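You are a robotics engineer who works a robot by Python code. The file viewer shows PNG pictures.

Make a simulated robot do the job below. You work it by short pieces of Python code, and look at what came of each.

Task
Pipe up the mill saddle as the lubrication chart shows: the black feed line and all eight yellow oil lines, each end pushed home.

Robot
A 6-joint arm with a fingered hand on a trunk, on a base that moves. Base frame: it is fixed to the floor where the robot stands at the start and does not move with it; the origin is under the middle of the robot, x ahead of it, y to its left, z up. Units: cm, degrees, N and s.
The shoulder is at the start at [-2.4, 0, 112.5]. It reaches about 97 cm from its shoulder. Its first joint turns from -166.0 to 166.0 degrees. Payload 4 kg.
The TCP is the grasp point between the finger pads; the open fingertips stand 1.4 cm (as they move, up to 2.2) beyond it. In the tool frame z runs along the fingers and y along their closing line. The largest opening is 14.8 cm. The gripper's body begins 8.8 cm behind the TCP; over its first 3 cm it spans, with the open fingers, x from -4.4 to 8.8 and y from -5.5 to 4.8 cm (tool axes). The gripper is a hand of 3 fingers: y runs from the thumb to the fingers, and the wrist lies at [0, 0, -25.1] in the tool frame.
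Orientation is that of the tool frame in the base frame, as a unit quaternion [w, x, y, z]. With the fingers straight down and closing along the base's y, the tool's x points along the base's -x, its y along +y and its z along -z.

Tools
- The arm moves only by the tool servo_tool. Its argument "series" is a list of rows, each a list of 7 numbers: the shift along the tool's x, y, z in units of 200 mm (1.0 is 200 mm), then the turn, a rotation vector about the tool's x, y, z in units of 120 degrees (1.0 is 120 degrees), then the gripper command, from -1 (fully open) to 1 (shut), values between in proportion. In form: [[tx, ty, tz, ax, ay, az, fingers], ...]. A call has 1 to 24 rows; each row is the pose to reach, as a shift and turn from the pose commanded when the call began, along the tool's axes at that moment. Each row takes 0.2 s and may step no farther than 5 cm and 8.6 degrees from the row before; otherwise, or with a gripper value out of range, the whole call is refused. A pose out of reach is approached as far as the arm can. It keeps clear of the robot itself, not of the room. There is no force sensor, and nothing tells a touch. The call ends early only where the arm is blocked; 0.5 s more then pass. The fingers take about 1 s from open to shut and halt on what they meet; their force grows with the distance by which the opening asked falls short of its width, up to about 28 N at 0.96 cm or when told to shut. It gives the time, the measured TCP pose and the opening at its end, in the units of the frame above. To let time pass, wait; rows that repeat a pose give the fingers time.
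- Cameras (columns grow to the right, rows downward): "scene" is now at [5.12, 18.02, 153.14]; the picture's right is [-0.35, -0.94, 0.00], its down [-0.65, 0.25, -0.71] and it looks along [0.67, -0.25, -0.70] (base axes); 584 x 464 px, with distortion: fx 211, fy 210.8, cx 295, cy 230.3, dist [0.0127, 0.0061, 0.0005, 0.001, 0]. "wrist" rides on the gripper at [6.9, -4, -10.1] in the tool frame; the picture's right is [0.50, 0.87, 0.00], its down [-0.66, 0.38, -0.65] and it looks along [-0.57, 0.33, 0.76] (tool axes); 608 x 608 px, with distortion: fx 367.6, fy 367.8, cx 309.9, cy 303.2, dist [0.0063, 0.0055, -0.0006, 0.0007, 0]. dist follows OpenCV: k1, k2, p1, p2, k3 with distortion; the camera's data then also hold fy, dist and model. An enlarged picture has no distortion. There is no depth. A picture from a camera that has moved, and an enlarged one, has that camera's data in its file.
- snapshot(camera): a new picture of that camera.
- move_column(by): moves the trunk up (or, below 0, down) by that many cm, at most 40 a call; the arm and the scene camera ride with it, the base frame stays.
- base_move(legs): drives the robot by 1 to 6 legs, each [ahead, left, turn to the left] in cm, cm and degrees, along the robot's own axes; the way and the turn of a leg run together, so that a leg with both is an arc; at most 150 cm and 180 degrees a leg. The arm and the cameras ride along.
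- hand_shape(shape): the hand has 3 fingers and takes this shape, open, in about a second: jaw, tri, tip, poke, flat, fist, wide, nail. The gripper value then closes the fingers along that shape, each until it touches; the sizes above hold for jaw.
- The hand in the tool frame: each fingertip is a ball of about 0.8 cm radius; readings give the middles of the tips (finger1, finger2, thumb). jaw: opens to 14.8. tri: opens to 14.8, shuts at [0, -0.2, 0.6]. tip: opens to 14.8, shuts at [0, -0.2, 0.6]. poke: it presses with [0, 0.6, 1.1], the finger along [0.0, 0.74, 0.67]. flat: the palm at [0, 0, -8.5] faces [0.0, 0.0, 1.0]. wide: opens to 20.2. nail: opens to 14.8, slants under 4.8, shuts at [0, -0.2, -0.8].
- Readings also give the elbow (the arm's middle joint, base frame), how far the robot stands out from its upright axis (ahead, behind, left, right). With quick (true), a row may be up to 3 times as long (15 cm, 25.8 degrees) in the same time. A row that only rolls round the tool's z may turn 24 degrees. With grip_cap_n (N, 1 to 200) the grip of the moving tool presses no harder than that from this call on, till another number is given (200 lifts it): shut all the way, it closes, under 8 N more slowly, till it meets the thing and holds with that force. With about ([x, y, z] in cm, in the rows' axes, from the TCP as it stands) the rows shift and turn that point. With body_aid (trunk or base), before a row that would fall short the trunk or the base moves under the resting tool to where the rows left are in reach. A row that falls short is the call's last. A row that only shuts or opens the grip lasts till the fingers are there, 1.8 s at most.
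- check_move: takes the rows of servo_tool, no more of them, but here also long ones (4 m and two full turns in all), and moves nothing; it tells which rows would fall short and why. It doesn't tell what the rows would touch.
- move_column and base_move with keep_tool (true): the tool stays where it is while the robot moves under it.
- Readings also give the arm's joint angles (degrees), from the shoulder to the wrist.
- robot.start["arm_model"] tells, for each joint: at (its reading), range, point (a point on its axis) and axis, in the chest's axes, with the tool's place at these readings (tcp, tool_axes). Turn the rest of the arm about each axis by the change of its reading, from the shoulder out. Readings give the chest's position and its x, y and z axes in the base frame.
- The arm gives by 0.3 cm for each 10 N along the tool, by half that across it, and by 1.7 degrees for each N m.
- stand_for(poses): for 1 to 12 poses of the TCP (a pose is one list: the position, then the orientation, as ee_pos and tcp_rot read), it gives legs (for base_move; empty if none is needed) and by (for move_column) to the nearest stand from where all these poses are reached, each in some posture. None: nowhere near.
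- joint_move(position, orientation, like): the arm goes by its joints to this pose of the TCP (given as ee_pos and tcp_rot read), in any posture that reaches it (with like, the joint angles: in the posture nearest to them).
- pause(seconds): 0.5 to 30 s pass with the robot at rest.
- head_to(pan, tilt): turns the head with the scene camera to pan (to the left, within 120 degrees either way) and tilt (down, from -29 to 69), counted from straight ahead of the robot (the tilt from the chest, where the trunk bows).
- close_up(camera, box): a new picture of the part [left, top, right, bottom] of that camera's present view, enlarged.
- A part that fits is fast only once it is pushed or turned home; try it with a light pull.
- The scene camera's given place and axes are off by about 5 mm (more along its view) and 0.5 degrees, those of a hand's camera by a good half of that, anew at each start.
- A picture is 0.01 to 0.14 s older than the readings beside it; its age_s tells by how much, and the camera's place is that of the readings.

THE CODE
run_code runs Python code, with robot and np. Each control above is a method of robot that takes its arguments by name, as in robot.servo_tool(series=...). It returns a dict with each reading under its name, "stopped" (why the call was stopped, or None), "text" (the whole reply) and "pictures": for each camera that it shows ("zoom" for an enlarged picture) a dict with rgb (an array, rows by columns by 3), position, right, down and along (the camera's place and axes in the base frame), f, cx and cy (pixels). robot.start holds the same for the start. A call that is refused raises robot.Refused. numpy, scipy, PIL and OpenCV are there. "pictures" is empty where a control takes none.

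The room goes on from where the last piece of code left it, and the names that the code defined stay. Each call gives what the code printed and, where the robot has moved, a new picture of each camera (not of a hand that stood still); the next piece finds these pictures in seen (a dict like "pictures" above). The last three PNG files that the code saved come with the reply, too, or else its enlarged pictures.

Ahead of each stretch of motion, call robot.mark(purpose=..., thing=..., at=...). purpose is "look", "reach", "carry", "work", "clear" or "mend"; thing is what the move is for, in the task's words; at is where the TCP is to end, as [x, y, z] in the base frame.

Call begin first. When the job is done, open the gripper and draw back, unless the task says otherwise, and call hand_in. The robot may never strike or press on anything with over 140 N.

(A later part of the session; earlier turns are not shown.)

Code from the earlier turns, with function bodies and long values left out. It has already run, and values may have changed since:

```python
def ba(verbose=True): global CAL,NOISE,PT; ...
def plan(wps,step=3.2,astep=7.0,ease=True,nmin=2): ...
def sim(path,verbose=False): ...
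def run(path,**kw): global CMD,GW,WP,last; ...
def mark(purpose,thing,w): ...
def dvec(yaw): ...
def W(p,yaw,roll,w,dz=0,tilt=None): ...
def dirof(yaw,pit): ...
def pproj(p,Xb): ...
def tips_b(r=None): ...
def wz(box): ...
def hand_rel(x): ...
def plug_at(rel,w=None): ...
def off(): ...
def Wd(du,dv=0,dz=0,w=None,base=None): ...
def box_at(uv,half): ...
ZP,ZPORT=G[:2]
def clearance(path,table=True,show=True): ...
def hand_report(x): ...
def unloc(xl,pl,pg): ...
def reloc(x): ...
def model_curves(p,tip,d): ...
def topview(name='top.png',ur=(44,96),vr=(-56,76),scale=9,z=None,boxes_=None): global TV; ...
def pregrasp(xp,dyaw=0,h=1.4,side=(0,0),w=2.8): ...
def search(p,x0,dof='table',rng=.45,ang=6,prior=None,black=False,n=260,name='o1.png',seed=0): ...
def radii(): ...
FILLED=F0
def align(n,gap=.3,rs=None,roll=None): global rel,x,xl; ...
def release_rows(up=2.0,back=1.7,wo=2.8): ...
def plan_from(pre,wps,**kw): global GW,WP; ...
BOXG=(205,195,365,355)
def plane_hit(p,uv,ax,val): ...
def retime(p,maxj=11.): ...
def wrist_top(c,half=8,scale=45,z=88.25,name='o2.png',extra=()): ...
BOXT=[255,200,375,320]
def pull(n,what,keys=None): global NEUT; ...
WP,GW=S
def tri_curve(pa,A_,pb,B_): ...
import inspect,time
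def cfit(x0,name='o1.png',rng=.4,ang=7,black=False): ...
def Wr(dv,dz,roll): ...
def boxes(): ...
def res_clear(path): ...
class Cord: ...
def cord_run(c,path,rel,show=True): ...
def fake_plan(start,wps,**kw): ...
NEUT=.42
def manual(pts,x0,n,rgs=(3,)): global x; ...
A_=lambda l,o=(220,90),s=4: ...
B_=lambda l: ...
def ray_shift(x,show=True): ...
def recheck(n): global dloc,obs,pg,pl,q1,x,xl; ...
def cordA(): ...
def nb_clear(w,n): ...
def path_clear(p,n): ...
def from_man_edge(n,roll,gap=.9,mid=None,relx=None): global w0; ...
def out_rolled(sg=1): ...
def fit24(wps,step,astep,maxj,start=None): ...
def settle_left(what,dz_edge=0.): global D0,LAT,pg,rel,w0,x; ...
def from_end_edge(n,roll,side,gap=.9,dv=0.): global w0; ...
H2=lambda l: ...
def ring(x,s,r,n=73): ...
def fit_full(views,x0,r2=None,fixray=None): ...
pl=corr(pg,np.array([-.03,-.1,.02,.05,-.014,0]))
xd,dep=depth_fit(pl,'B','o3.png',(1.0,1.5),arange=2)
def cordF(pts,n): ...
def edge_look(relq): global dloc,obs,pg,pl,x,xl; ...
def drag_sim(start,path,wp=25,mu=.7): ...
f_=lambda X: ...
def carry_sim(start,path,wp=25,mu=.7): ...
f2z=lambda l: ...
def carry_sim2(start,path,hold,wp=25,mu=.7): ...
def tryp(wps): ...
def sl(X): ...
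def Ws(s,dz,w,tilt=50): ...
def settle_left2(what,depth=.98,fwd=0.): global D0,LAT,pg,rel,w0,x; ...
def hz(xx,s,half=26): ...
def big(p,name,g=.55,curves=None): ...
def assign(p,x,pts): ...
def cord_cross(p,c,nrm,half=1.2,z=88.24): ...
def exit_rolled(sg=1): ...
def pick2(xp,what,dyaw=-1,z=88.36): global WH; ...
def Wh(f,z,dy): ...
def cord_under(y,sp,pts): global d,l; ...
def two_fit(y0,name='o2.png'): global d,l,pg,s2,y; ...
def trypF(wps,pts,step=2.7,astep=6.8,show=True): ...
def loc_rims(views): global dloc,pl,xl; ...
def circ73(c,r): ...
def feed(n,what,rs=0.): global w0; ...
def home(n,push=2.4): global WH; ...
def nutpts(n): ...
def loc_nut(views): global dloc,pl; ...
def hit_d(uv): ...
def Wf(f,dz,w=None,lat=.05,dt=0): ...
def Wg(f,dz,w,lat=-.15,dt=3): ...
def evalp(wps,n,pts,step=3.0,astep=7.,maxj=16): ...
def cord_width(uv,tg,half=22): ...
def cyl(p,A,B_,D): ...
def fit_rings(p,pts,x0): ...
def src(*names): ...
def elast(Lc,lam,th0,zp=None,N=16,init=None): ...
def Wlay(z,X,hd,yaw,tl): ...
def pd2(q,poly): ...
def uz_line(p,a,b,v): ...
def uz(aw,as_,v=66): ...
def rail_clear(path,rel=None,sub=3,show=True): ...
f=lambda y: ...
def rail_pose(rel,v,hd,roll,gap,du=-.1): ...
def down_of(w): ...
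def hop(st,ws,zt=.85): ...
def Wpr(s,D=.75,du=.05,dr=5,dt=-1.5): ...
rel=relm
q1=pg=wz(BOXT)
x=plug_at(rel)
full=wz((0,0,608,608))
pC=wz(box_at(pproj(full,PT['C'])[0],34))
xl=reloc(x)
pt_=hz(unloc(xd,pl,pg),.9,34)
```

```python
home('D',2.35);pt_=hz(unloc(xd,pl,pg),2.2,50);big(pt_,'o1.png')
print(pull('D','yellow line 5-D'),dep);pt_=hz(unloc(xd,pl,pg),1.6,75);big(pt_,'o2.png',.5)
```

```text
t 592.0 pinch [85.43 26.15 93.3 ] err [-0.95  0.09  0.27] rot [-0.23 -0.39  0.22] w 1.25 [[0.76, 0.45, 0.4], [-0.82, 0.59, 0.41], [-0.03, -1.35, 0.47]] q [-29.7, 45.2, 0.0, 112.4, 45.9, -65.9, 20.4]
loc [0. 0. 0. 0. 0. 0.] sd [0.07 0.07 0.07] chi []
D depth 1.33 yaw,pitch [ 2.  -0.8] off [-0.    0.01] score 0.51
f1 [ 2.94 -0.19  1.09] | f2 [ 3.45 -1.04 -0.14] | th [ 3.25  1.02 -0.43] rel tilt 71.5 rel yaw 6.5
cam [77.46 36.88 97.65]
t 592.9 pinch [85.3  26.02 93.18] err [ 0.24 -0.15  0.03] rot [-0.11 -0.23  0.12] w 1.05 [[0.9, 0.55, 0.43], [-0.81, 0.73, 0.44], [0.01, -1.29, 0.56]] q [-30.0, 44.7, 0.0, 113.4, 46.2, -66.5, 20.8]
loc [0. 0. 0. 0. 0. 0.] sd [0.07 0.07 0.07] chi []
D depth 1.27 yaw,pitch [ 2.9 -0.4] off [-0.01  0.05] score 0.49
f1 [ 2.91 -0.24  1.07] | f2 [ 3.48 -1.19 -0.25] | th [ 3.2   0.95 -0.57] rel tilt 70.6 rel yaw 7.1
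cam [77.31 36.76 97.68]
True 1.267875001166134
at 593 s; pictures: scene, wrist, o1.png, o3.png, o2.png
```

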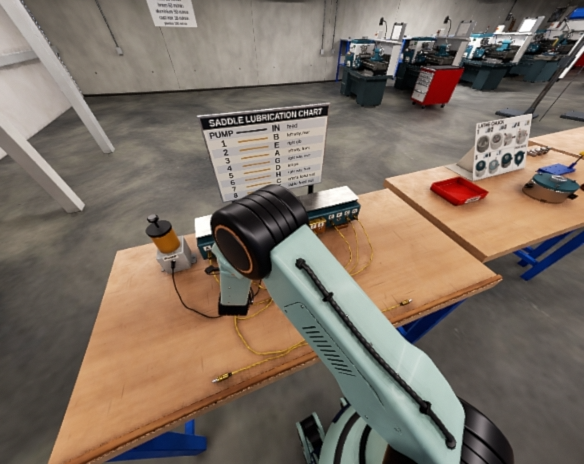

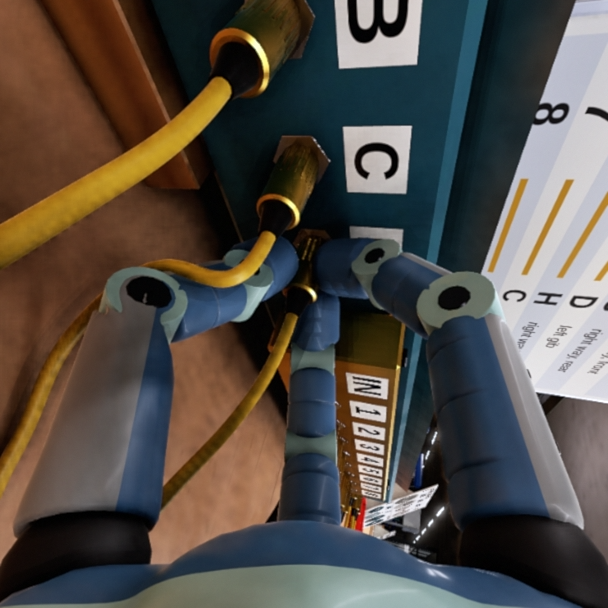

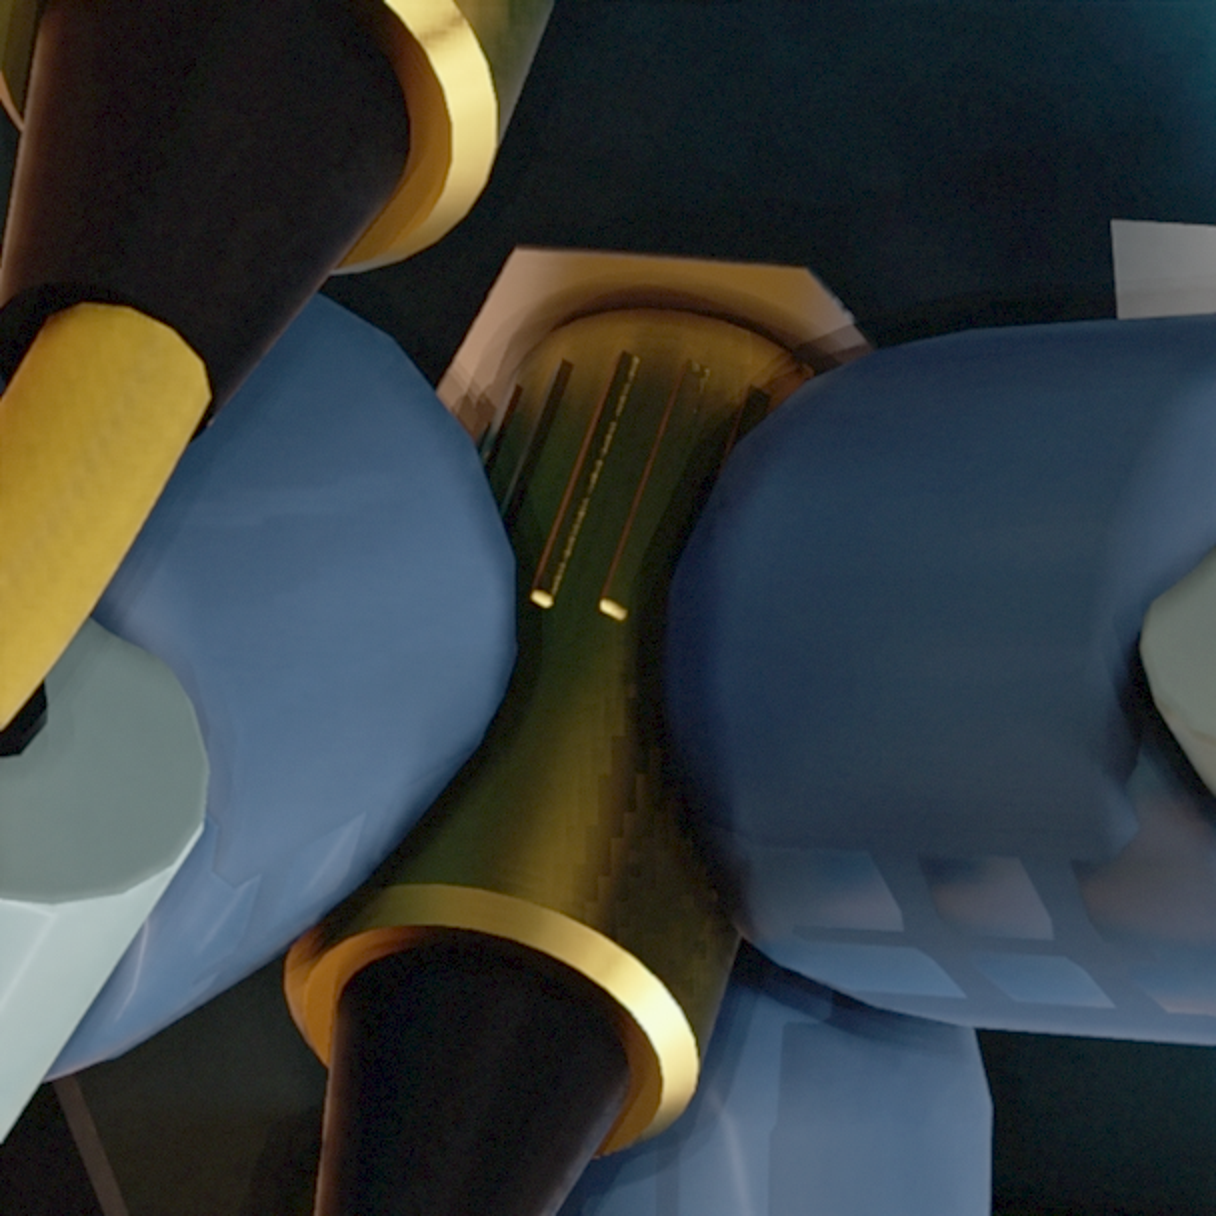

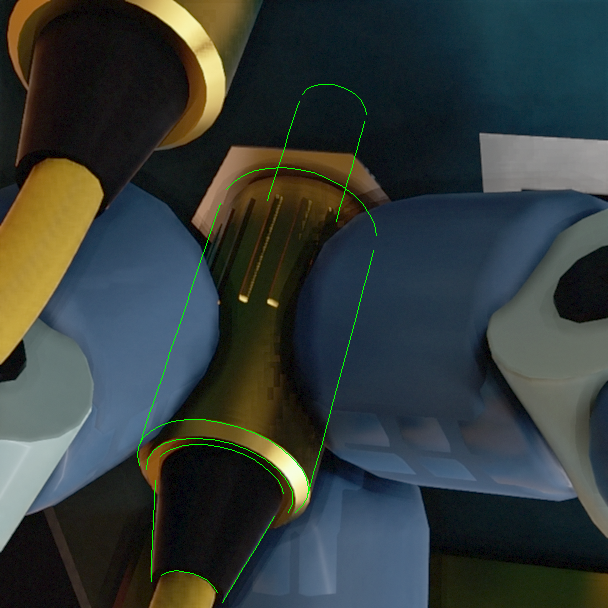

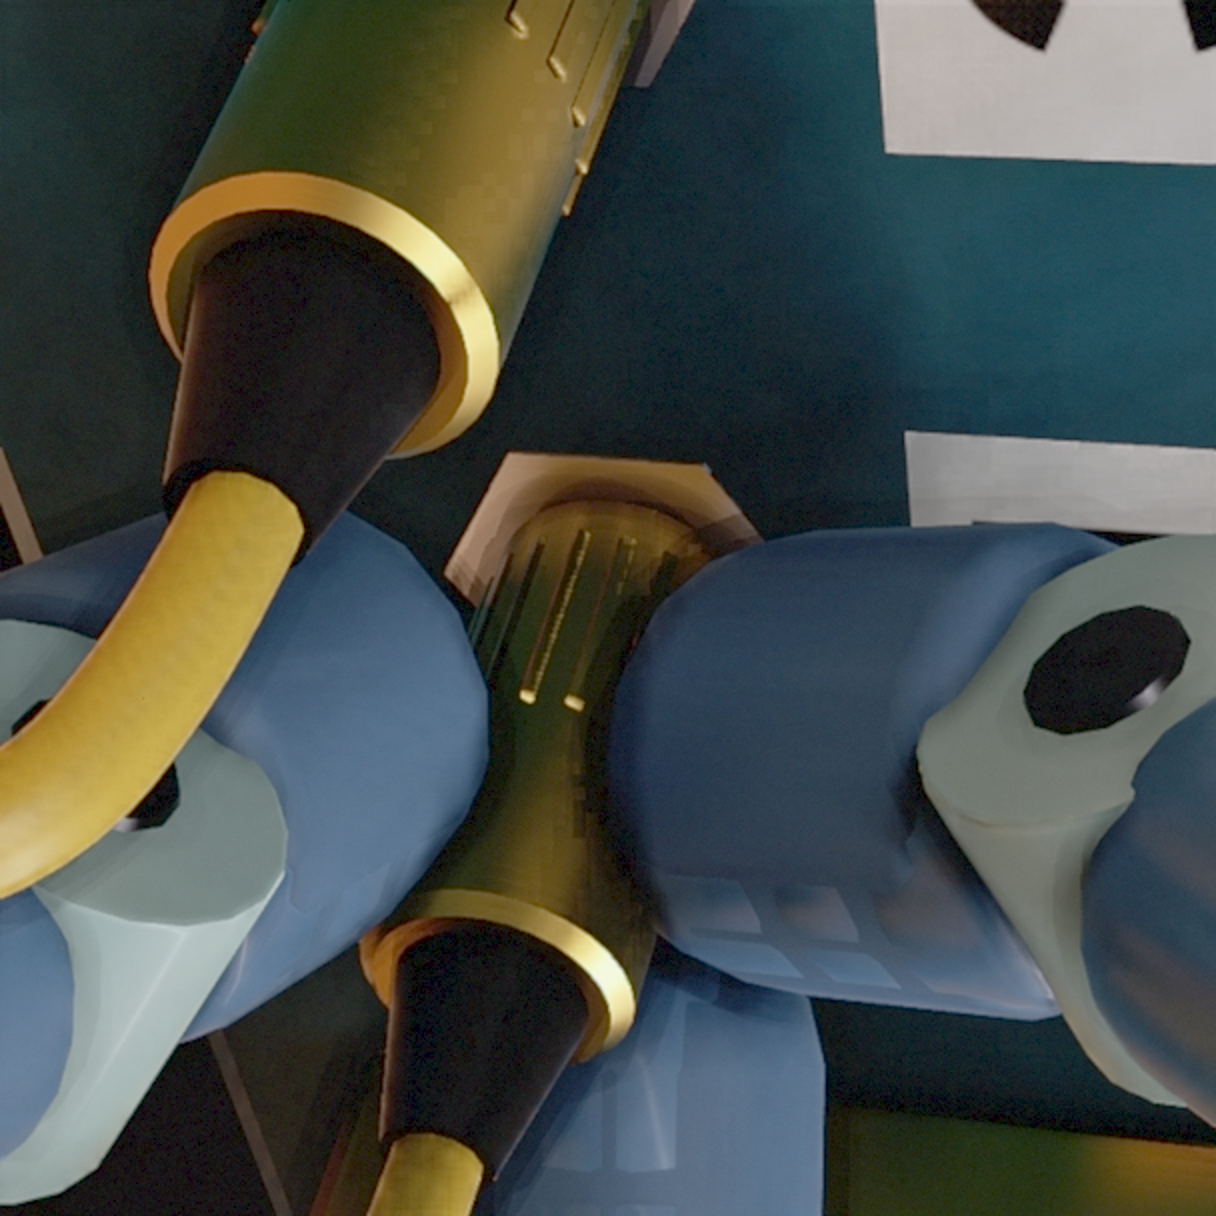

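```python
FILLED.add('D');TILT=52.;APIN=3.25;xs=np.array([51.8,5.8,ZP,-90,0.]);hov=pregrasp(xs,dyaw=0,h=3.,w=2.4)
pre,c=release_rows(wo=2.4);c=Wd(NEUT-2.0,-.1,1.0,w=2.5);c[4]-=3;c[5]*=.8
d_=Wd(NEUT-4.2,-1.4,3.6,w=2.6);d_[4]-=6;d_[5]*=.5;d_[3]=-6
m0=np.array([75,23,100.5,-22,58,-4,2.6]);m1=np.array([63,17,99,-60,53,0,2.5]);m2=hov+[2.5,2,2.5,8,0,0,0]
p=plan_from(pre,[c,d_,m0,m1,m2,hov],step=4.0,astep=7.9);p=retime(p,15);print(sim(p,True));clearance(p[2:]);path_clear(p[1:7],'5');path_clear(p[1:7],'x' if False else 'D')
topview('top.png',ur=(42,80),vr=(-28,50),scale=14.5,z=88.2)
```

```text
[[-30.  45.   0. 113.  47. -66.  21.   0.]
 [-30.  45.   0. 113.  47. -66.  21.   0.]
 [-31.  43.   0. 115.  48. -65.  22.   2.]
 [-31.  37.   0. 120.  48. -60.  28.   6.]
 [-31.  29.   0. 125.  52. -55.  30.   8.]
 [-33.  24.   0. 126.  63. -52.  27.  12.]
 [-35.  22.   0. 126.  75. -52.  23.  12.]
 [-38.  21.   0. 126.  85. -55.  23.  10.]
 [-39.  21.   0. 126.  93. -57.  24.   8.]
 [-40.  21.   0. 126. 100. -60.  26.   7.]
 [-41.  21.   0. 126. 107. -63.  29.   7.]
 [-41.  21.   0. 127. 113. -66.  32.   6.]
 [-41.  21.   0. 128. 118. -67.  36.   5.]
 [-40.  22.   0. 131. 122. -66.  41.   5.]
 [-38.  24.   0. 133. 125. -65.  46.   5.]
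 [-36.  27.   0. 134. 127. -63.  51.   5.]
 [-35.  28.   0. 134. 128. -62.  52.   2.]]
{'n': 17, 'err': np.float64(0.0), 'maxstep': np.float64(12.0), 'j6': (-67, -52), 'j4': 134, 'end': array([-35.,  28.,   0., 134., 128., -62.,  52.])}
clear {'manifold': (0.93, 'f2', 0), 'saddle': (1.29, 'f1', 0), 'plugD': (0.04, 'th', 0), 'plugC': (1.15, 'th', 0), 'plugIN': (1.46, 'f2', 0)}
neighbours {}
neighbours {'Ccord': (-0.77, 'th', 1)}
at 593 s; pictures: top.png
```

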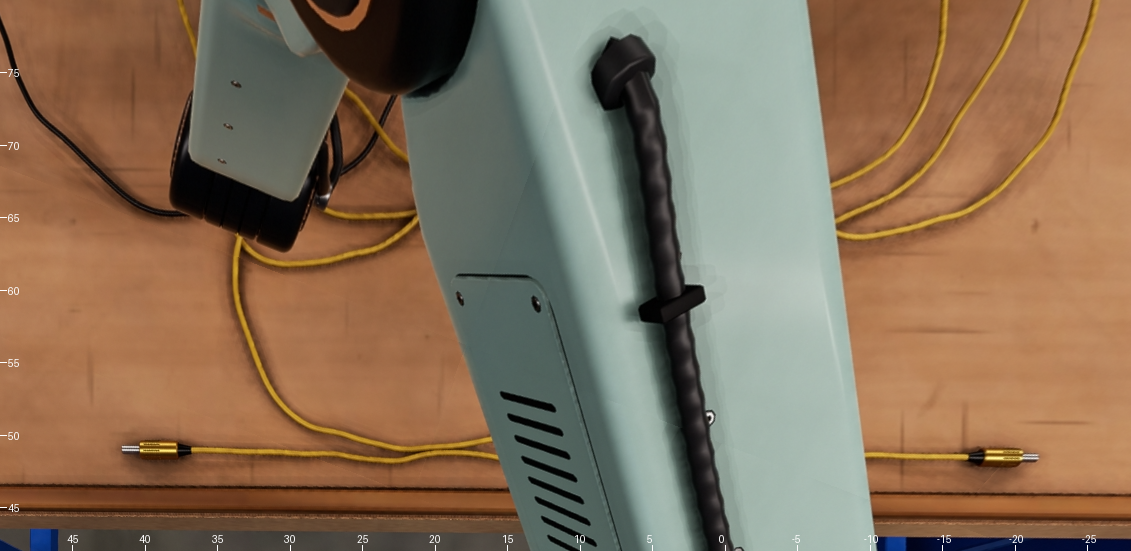

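```python
hov=pregrasp(xs,dyaw=4,h=4.2,w=2.4);m2=hov+[2.5,2,2.,8,0,0,0]
p=plan_from(pre,[c,d_,m0,m1,m2,hov],step=4.0,astep=7.9);p=retime(p,15)
mark('clear','yellow line 5-D',d_);run(p[:2],grip_cap_n=5)
mark('reach','yellow line 5-D: second plug',hov);run(p[2:],grip_cap_n=5);time.sleep(.4)
xp=xs.copy();wrist_top((52,9),half=11,scale=45,name='o2.png');topview('top.png',ur=(42,80),vr=(-28,50),scale=14.5,z=88.2)
```

```text
t 593.8 pinch [85.15 26.12 93.1 ] err [-0.17 -0.05 -0.1 ] rot [-0.13 -0.09  0.05] w 2.69 [[1.8, 1.07, 0.55], [-1.74, 0.99, 0.62], [0.03, -2.1, 0.57]] q [-30.1, 44.7, 0.0, 113.3, 46.5, -66.3, 20.7]
t 597.3 pinch [51.92  9.06 92.98] err [0.12 0.01 0.15] rot [-0.32 -0.09 -0.03] w 2.44 [[1.7, 0.99, 0.61], [-1.72, 1.05, 0.6], [0.04, -1.92, 0.59]] q [-35.8, 25.6, 0.0, 136.4, 125.8, -62.5, 51.4]
at 597 s; pictures: scene, wrist, o2.png, top.png
```

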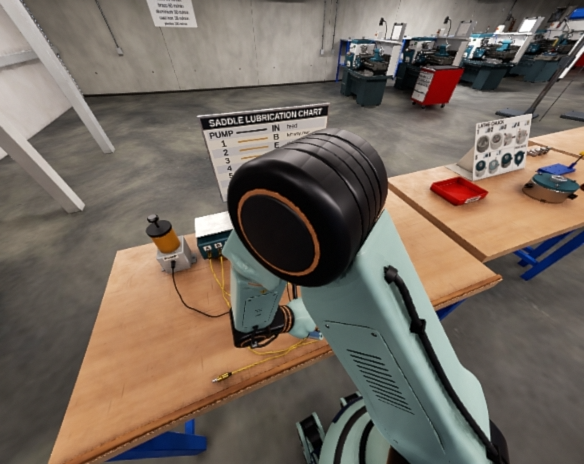

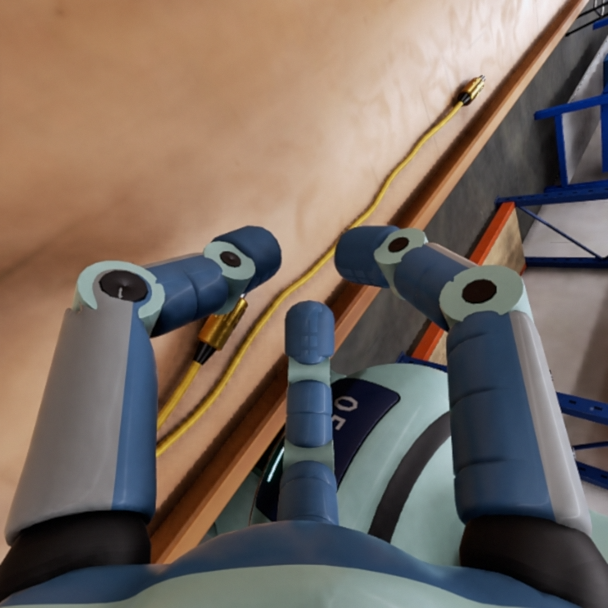

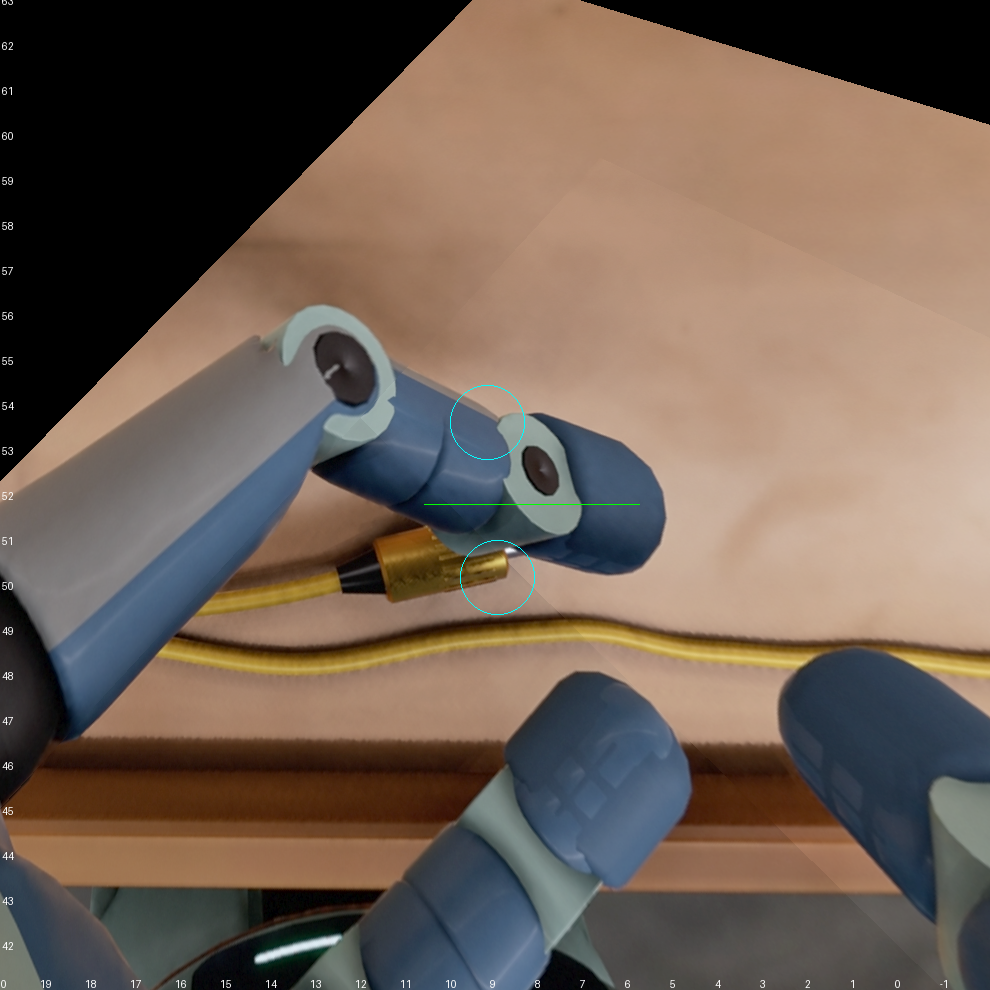

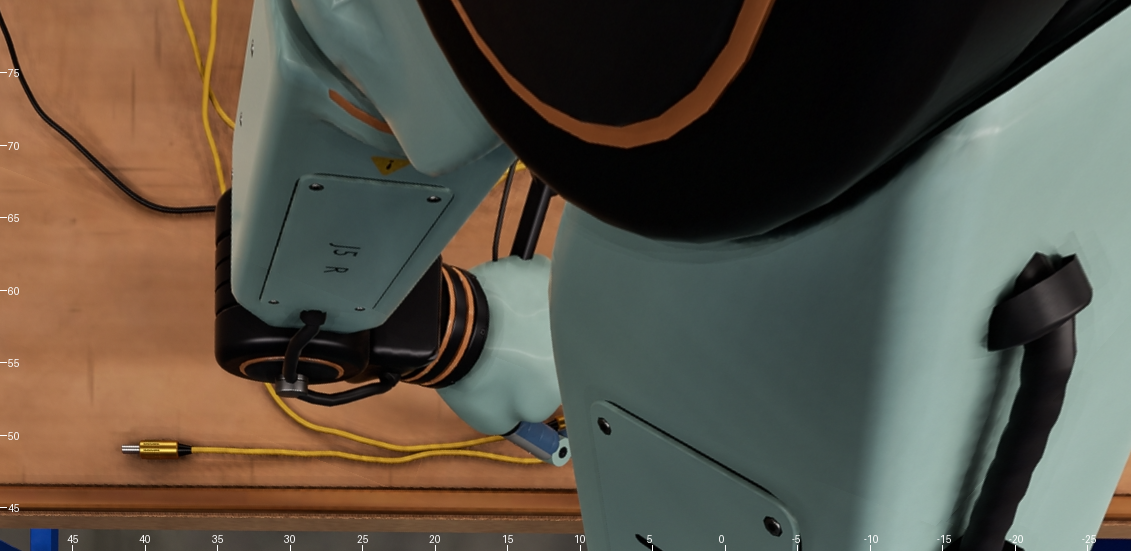

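```python
pz=wz((180,280,280,380));xs=search(pz,np.array([51.3,8.1,ZP,-80,0.]),rng=.4,ang=6,name='o1.png',n=500)
pB=wz((0,0,608,608));print('rail',[plane_hit(pB,q,2,88.2)[:2].round(2).tolist() for q in((180,500),(290,365))])
RU=46.25
TILT=32.;hov=pregrasp(xs,dyaw=-2,h=1.5,w=2.1);p=plan([hov],step=2.,astep=7.);print(sim(p))
g0=hov.copy();g0[2]=88.75;g0[6]=2.0;g1=g0+[2.2,0,-.05,3,20,0,0]
rail_clear(np.vstack([p,g0,g0*.67+g1*.33,g0*.33+g1*.67,g1]));print(sim(np.vstack([p,g0,g1])))
```

```text
plug [ 51.34   7.88  88.63 -77.7    0.  ] score 0.95 0.95 res 0.67
rail [[45.86, 17.37], [45.52, 8.99]]
{'n': 5, 'err': np.float64(0.0), 'maxstep': np.float64(6.4), 'j6': (-60, -41), 'j4': 145, 'end': array([-31.,  17.,   0., 145., 122., -41.,  45.])}
((3.17, 'f2', 2), (3.77, 'f2', 0), 9)
((2.56, 'f2', 2), (3.09, 'f2', 0), 9)
((1.85, 'f2', 2), (2.3, 'f2', 0), 9)
((1.24, 'f2', 2), (1.61, 'f2', 0), 9)
((1.04, 'f2', 2), (1.38, 'f2', 0), 9)
((0.14, 'f2', 4), (0.01, 'f2', 0), 9)
((0.27, 'f2', 4), (-0.01, 'f2', 0), 9)
((0.44, 'f2', 5), (-0.02, 'f2', 0), 9)
((0.44, 'f2', 6), (-0.04, 'f2', 0), 9)
{'n': 7, 'err': np.float64(0.0), 'maxstep': np.float64(19.0), 'j6': (-60, -39), 'j4': 145, 'end': array([-39.,  33.,   0., 137., 117., -58.,  58.])}
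at 597 s; pictures: o1.png
```

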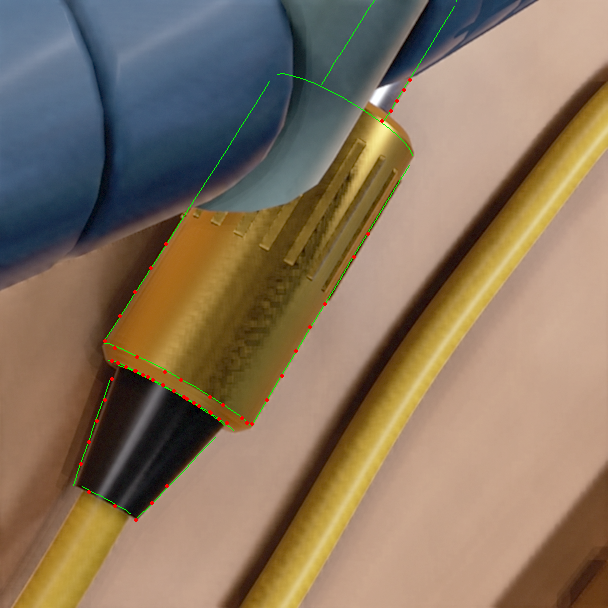

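```python
RU=45.95;TILT=34.;hov=pregrasp(xs,dyaw=-3,h=1.5,w=2.1);p=plan([hov],step=2.,astep=7.);print(sim(p))
run(p,grip_cap_n=5);time.sleep(.3);pg=wz(BOXG);xp=search(pg,xs,rng=.3,ang=4,n=400);hand_report(xp);print(off().round(2))
wrist_top((50,10),half=7,scale=70,name='o2.png',z=88.21)
```

```text
{'n': 5, 'err': np.float64(0.0), 'maxstep': np.float64(5.8), 'j6': (-60, -43), 'j4': 144, 'end': array([-32.,  18.,   0., 144., 122., -43.,  47.])}
t 598.7 pinch [50.76 11.1  90.02] err [ 0.12  0.05 -0.11] rot [-0.07 -0.14  0.03] w 2.13 [[1.61, 0.89, 0.58], [-1.52, 0.89, 0.63], [-0.09, -1.79, 0.62]] q [-32.0, 18.5, 0.0, 143.8, 122.1, -42.9, 47.0]
plug [ 51.41   7.89  88.63 -77.66  -0.  ] score 1.08 1.03 res 0.83
f1 [ 1.01 -0.03  2.89] | f2 [ 3.3  -1.48  1.33] | th [3.23 1.56 1.28] rel tilt 34.1 rel yaw 3.0
[ 0.09  0.05 -0.09]
at 599 s; pictures: scene, wrist, o1.png, o2.png
```

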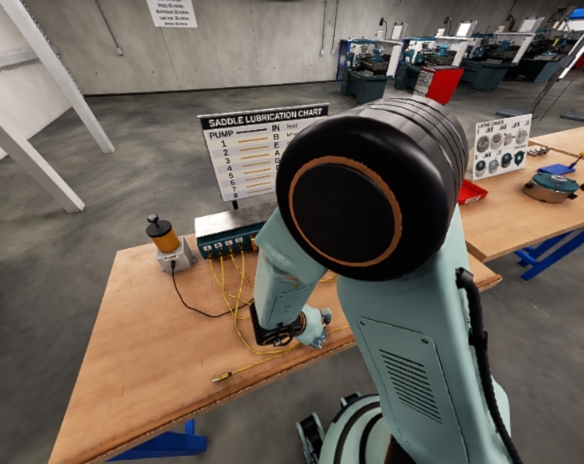

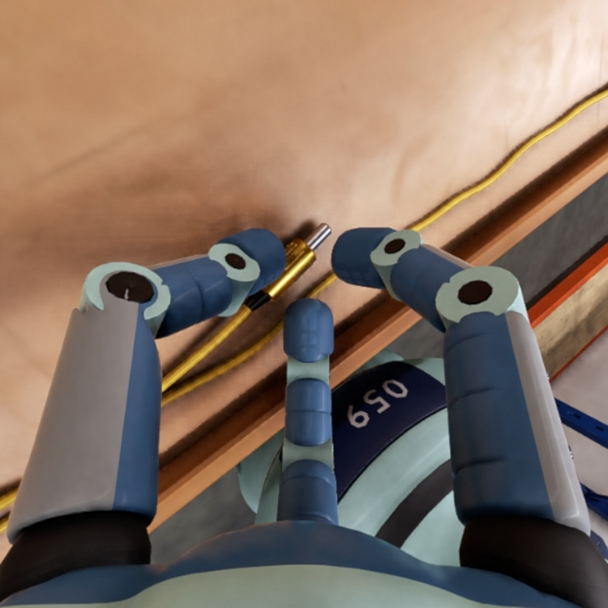

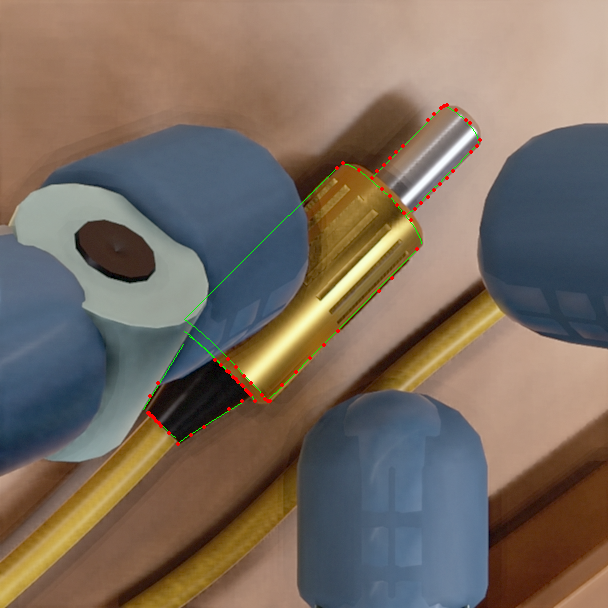

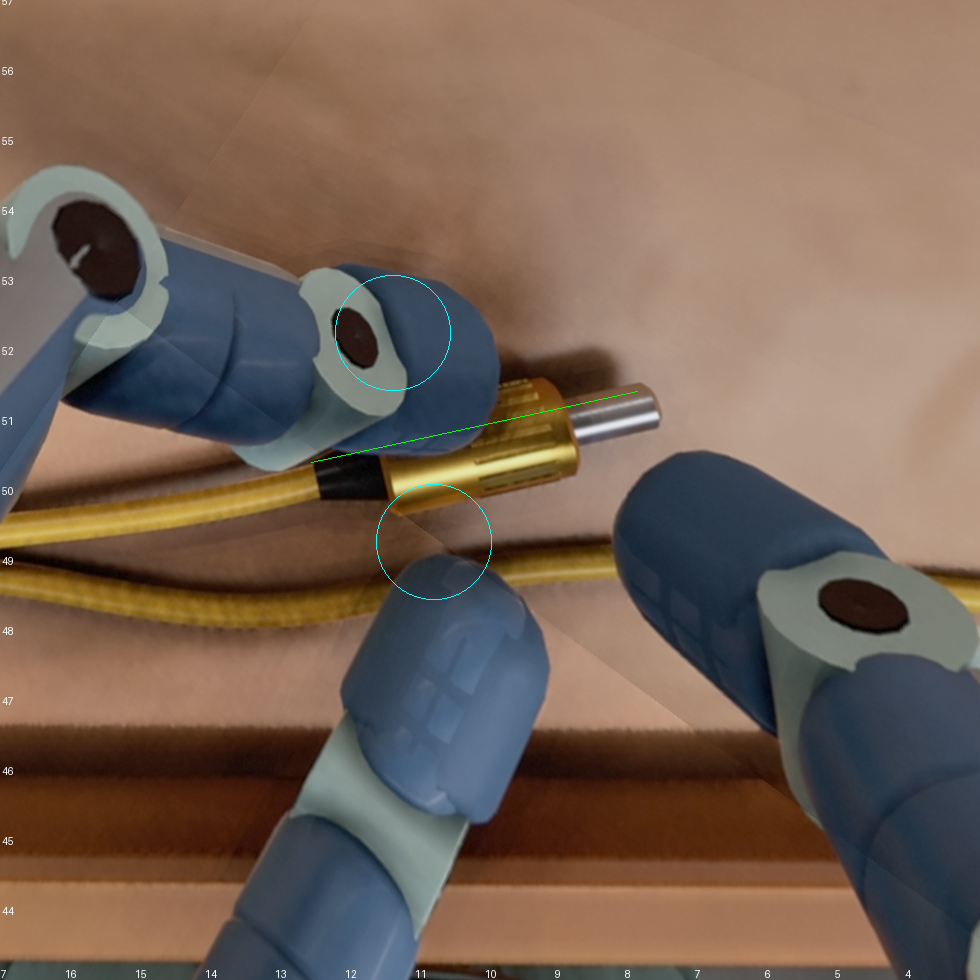

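```python
w0=np.r_[WP,2.1]
def Wsl(du,dz,dt,dv=0,dy=0): w=Wd(du,dv,dz);w[4]+=dt;w[3]+=dy;return w
rows=np.array([Wsl(.0,-.55,0),Wsl(.15,-1.1,2),Wsl(.6,-1.28,6),Wsl(1.3,-1.28,12,dy=1),Wsl(1.9,-1.28,17,dy=2),Wsl(2.1,-1.28,18,dy=2)]);print(sim(rows));rail_clear(rows)
mark('reach','yellow line 5-D: second plug',rows[-1]);run(rows,grip_cap_n=5);time.sleep(.4)
pg=wz(BOXG);xp=search(pg,xp+[2.1,0,0,3,0],rng=.6,ang=12,n=700);hand_report(xp);print(off().round(2))
```

```text
{'n': 6, 'err': np.float64(0.0), 'maxstep': np.float64(5.7), 'j6': (-59, -42), 'j4': 144, 'end': array([-39.,  33.,   0., 136., 119., -59.,  57.])}
((0.89, 'f2', 4), (0.83, 'f2', 0), 9)
((0.55, 'f2', 4), (0.28, 'f2', 0), 9)
((0.55, 'f2', 5), (0.09, 'f2', 0), 9)
((0.63, 'f2', 5), (0.09, 'f2', 0), 9)
((0.65, 'f2', 6), (0.09, 'f2', 0), 9)
((0.83, 'f2', 6), (0.09, 'f2', 0), 9)
t 600.4 pinch [52.73 11.08 88.91] err [-0.01  0.03  0.07] rot [ 0.12  0.01 -0.01] w 2.1 [[1.68, 0.89, 0.69], [-1.46, 0.94, 0.55], [-0.09, -1.79, 0.62]] q [-39.1, 32.6, 0.0, 135.9, 119.1, -58.7, 56.8]
plug [ 53.38   8.01  88.63 -72.38   0.  ] score 1.14 1.1 res 0.72
f1 [1.3  0.18 2.39] | f2 [ 3.24 -1.23  0.35] | th [2.96 1.8  0.17] rel tilt 51.9 rel yaw 6.3
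[-0.03  0.03  0.1 ]
at 600 s; pictures: scene, wrist, o1.png
```

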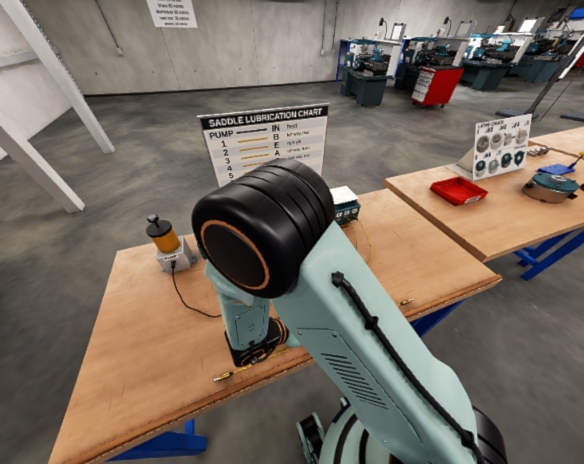

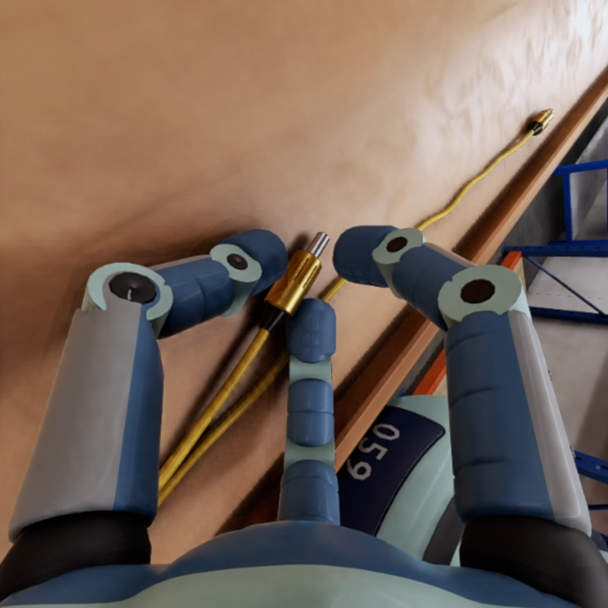

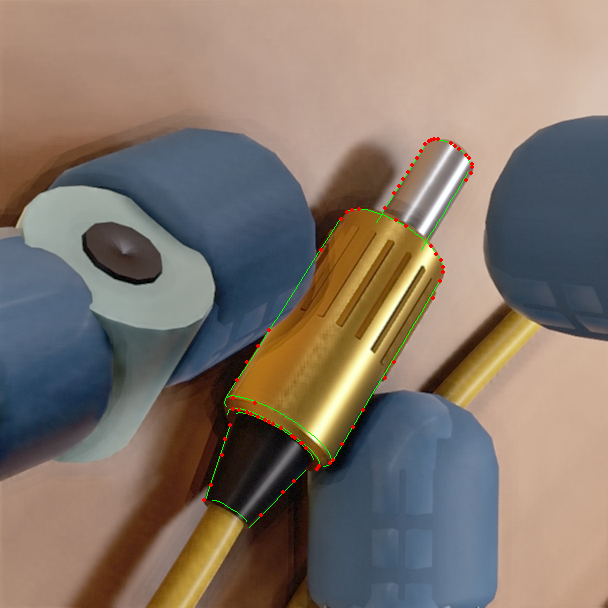

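```python
pB=wz((0,0,608,608));y=xp.copy();d=dvec(y[3]);l=np.array([-d[1],d[0],0])
c8=np.array([plane_hit(pg,q,2,88.21) for q in((522,322),(490,352),(452,392))]+[plane_hit(pB,q,2,88.21) for q in((283,362),(250,397),(215,432),(185,468),(165,495))]+[plane_hit(pB,q,2,88.21) for q in((425,224),(460,195),(497,161))])
print(c8[:,:2].round(2).tolist());print([sl(X)[:2].tolist() for X in c8]);print([sl(t).tolist() for t in tips_b()])
print('own',[plane_hit(pB,q,2,z)[:2].round(2).tolist() for q,z in(((248,355),88.5),((215,403),88.3),((185,450),88.25),((162,490),88.25))])
wrist_top((51,11),half=7,scale=70,name='o2.png',z=88.21)
```

```text
[[50.79, 7.64], [50.81, 8.29], [50.78, 9.07], [49.94, 12.4], [49.92, 14.35], [49.96, 16.13], [49.81, 17.61], [49.63, 18.58], [49.49, 0.18], [49.03, -4.4], [48.62, -10.62]]
[[0.42, -2.58], [1.05, -2.37], [1.79, -2.16], [5.22, -1.95], [7.09, -1.38], [8.77, -0.81], [10.23, -0.5], [11.21, -0.38], [-6.28, -6.08], [-10.51, -7.91], [-16.32, -10.17]]
[[1.3, 0.17, 91.02], [3.24, -1.23, 88.99], [2.96, 1.8, 88.8]]
own [[51.57, 13.6], [50.93, 15.53], [50.38, 17.24], [49.9, 18.54]]
at 600 s; pictures: o2.png
```

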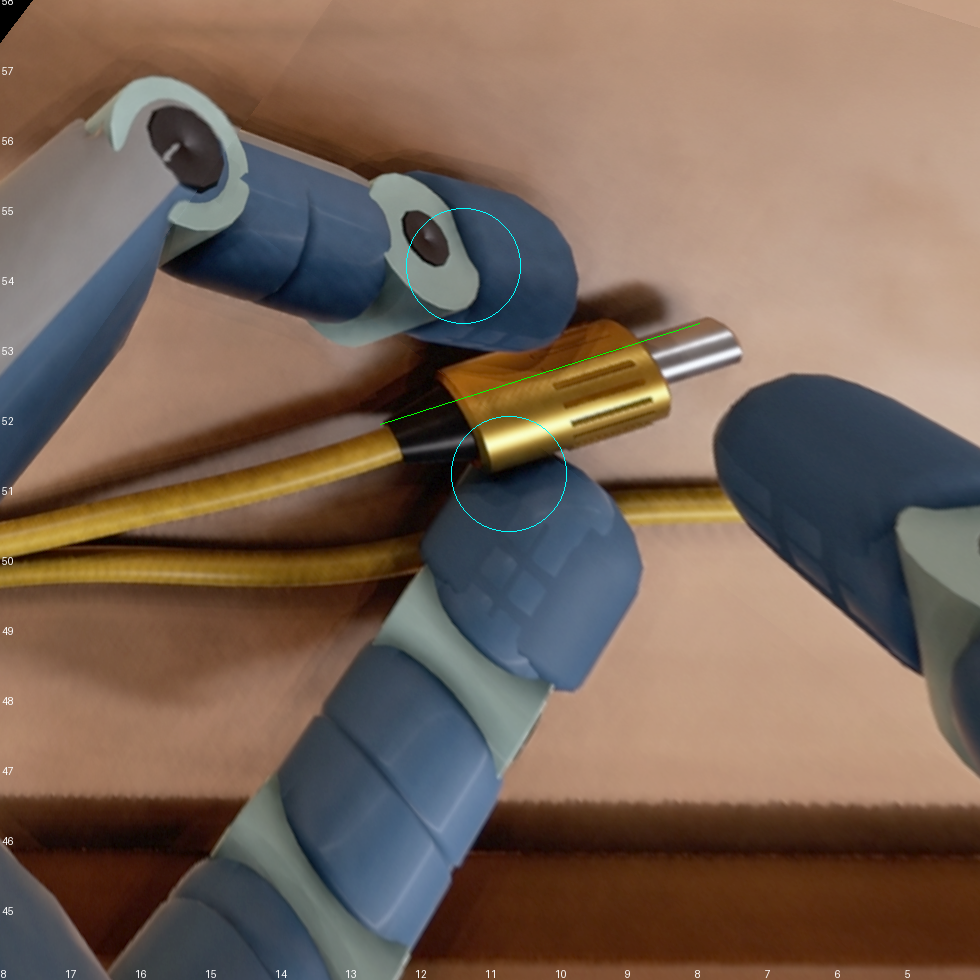

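```python
w0=np.r_[WP,2.1]
def Wsl(du,dz,dt=0,dv=0,dy=0,dr=0): w=Wd(du,dv,dz);w[4]+=dt;w[3]+=dy;w[5]+=dr;return w
rows=np.array([Wsl(0,.25,-2,0,0,-4),Wsl(.6,.3,-2,.1,1,-4),Wsl(1.3,.3,-1,.25,3,-3),Wsl(1.75,.22,0,.35,5,0)]);print(sim(rows));rail_clear(rows)
run(rows,grip_cap_n=5);time.sleep(.4)
pg=wz(BOXG);xp=search(pg,xp+[1.9,.3,0,4,0],rng=.5,ang=10,n=700);hand_report(xp);print(off().round(2));wrist_top((52,11),half=7,scale=70,name='o2.png',z=88.21)
```

```text
{'n': 4, 'err': np.float64(0.0), 'maxstep': np.float64(7.3), 'j6': (-59, -58), 'j4': 136, 'end': array([-39.,  33.,   0., 136., 114., -59.,  56.])}
((1.06, 'f2', 6), (0.14, 'th', 0), 9)
((1.55, 'f2', 6), (0.25, 'th', 0), 9)
((2.0, 'f2', 6), (0.29, 'th', 0), 9)
((2.3, 'f2', 6), (0.31, 'f2', 0), 9)
t 601.7 pinch [54.42 11.4  89.25] err [-0.07 -0.01  0.18] rot [-0.22 -0.07 -0.09] w 2.13 [[1.68, 0.89, 0.69], [-1.6, 0.95, 0.62], [-0.03, -1.89, 0.71]] q [-39.1, 32.5, 0.0, 136.0, 114.5, -58.8, 56.0]
plug [ 55.35   8.49  88.63 -64.64   0.  ] score 1.11 1.09 res 0.7
f1 [1.22 0.18 2.74] | f2 [ 3.24 -1.21  0.56] | th [2.69 1.99 0.46] rel tilt 52.2 rel yaw 9.2
[-0.09 -0.03  0.15]
at 602 s; pictures: scene, wrist, o1.png, o2.png
```

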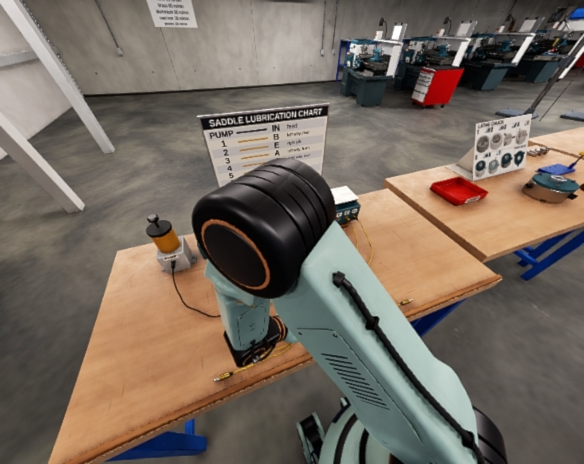

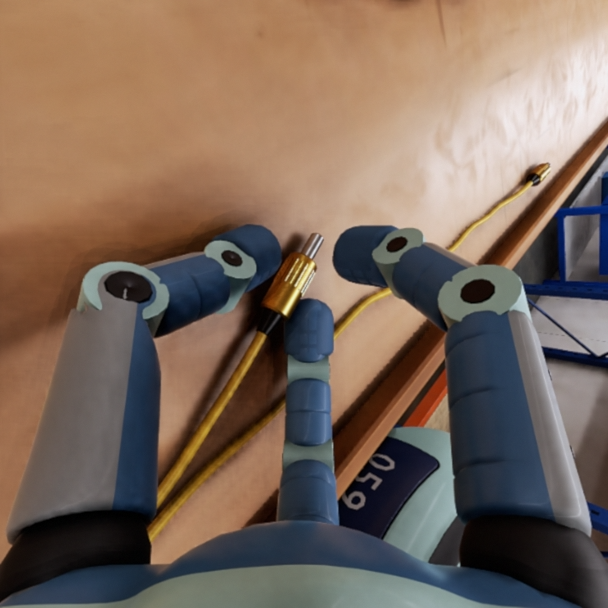

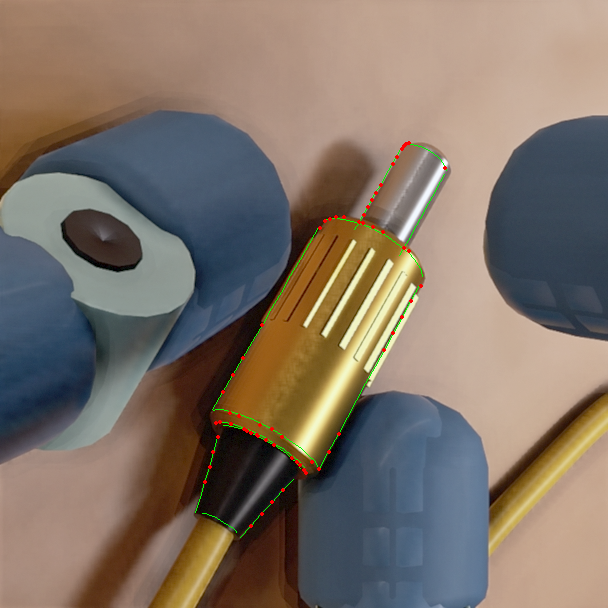

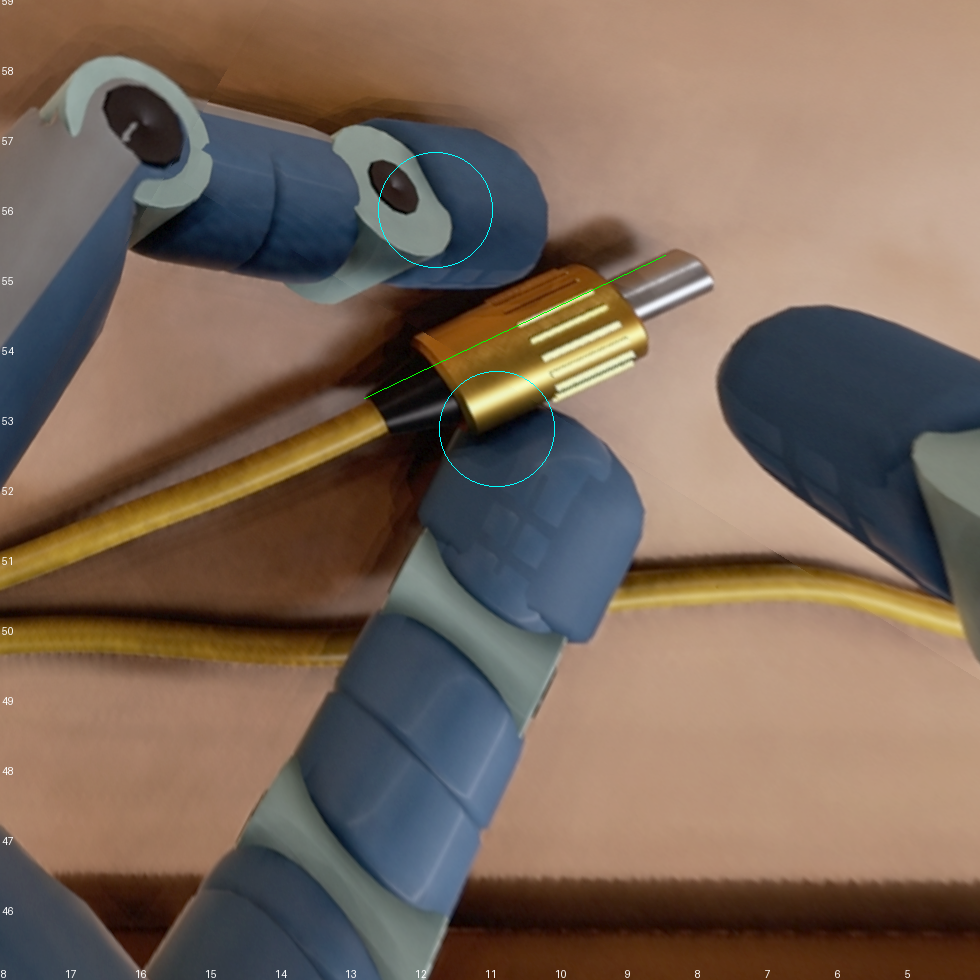

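```python
RU=45.9;TILT=52.;APIN=3.2;WH=1.;o=off()*np.array([.6,.6,0]);gp=xp[:3]-APIN*dvec(xp[3])-o+[.1,0,0];gp[2]=88.42;yaw=xp[3]-2.5
mark('reach','yellow line 5-D: second plug',W(gp,yaw,0,WH))
run([W(gp+[.1,0,0],yaw-1,0,2.1,.45),W(gp,yaw,0,2.0,.2),W(gp,yaw,0,WH,.05),W(gp,yaw,0,WH,0)],grip_cap_n=5);print(radii(),tips_b().round(2).tolist());time.sleep(.2)
pg=wz(BOXG);x=search(pg,xp,rng=.3,ang=5,n=400);hand_report(x)
relq=hand_rel(x);st=np.r_[WP,WH];ws=rail_pose(relq,10.3,-100,-22,0.,du=-.05)
def hop5(st,ws,zt=.85):
    f=lambda s,z,r:np.r_[st[:2]+(ws[:2]-st[:2])*s,z,st[3:5]+(ws[3:5]-st[3:5])*r,ws[5]*r,WH]
    return np.array([f(.01,st[2]+1.5,.17),f(.22,ws[2]+zt-.1,.38),f(.63,ws[2]+zt+.05,.59),f(.96,ws[2]+zt-.15,.8),ws])
p=hop5(st,ws);print(p.round(2),sim(p));rail_clear(p,relq)
```

```text
t 602.9 pinch [54.34 11.44 88.63] err [0.2  0.04 0.21] rot [-0.22 -0.25 -0.18] w 1.51 [[0.74, 0.48, 0.29], [-1.2, 0.97, 0.45], [-0.03, -1.25, 0.37]] q [-40.7, 33.0, 0.0, 139.6, 107.4, -57.5, 60.0]
[0.88 1.54 1.25] [[54.63, 10.61, 90.19], [53.06, 10.77, 88.95], [55.32, 11.85, 88.93]]
plug [ 55.56   8.54  88.63 -62.41   0.  ] score 0.9 0.87 res 0.66
f1 [2.27 0.14 1.56] | f2 [ 3.14 -1.19  0.32] | th [3.04 1.32 0.3 ] rel tilt 52.3 rel yaw 4.9
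[[  54.06   11.38   89.92  -73.62   52.39   -3.74    1.  ]
 [  52.36   11.14   90.92  -81.63   52.87   -8.36    1.  ]
 [  49.04   10.66   91.07  -89.64   53.35  -12.98    1.  ]
 [  46.37   10.27   90.87  -97.66   53.84  -17.6     1.  ]
 [  46.04   10.22   90.17 -105.28   54.3   -22.      1.  ]] {'n': 5, 'err': np.float64(0.0), 'maxstep': np.float64(10.6), 'j6': (-70, -60), 'j4': 135, 'end': array([-29.,  36.,   0., 126., 150., -70.,  30.])}
((2.06, 'f2', 6), (0.25, 'th', 0), 7.09)
((2.74, 'f2', 6), (1.48, 'th', 1), 5.61)
((1.61, 'f2', 2), (1.97, 'th', 2), 2.6)
((0.98, 'f2', 0), (1.55, 'th', 2), 0.69)
((0.36, 'f2', 0), (0.65, 'th', 2), -0.0)
at 603 s; pictures: scene, wrist, o1.png
```

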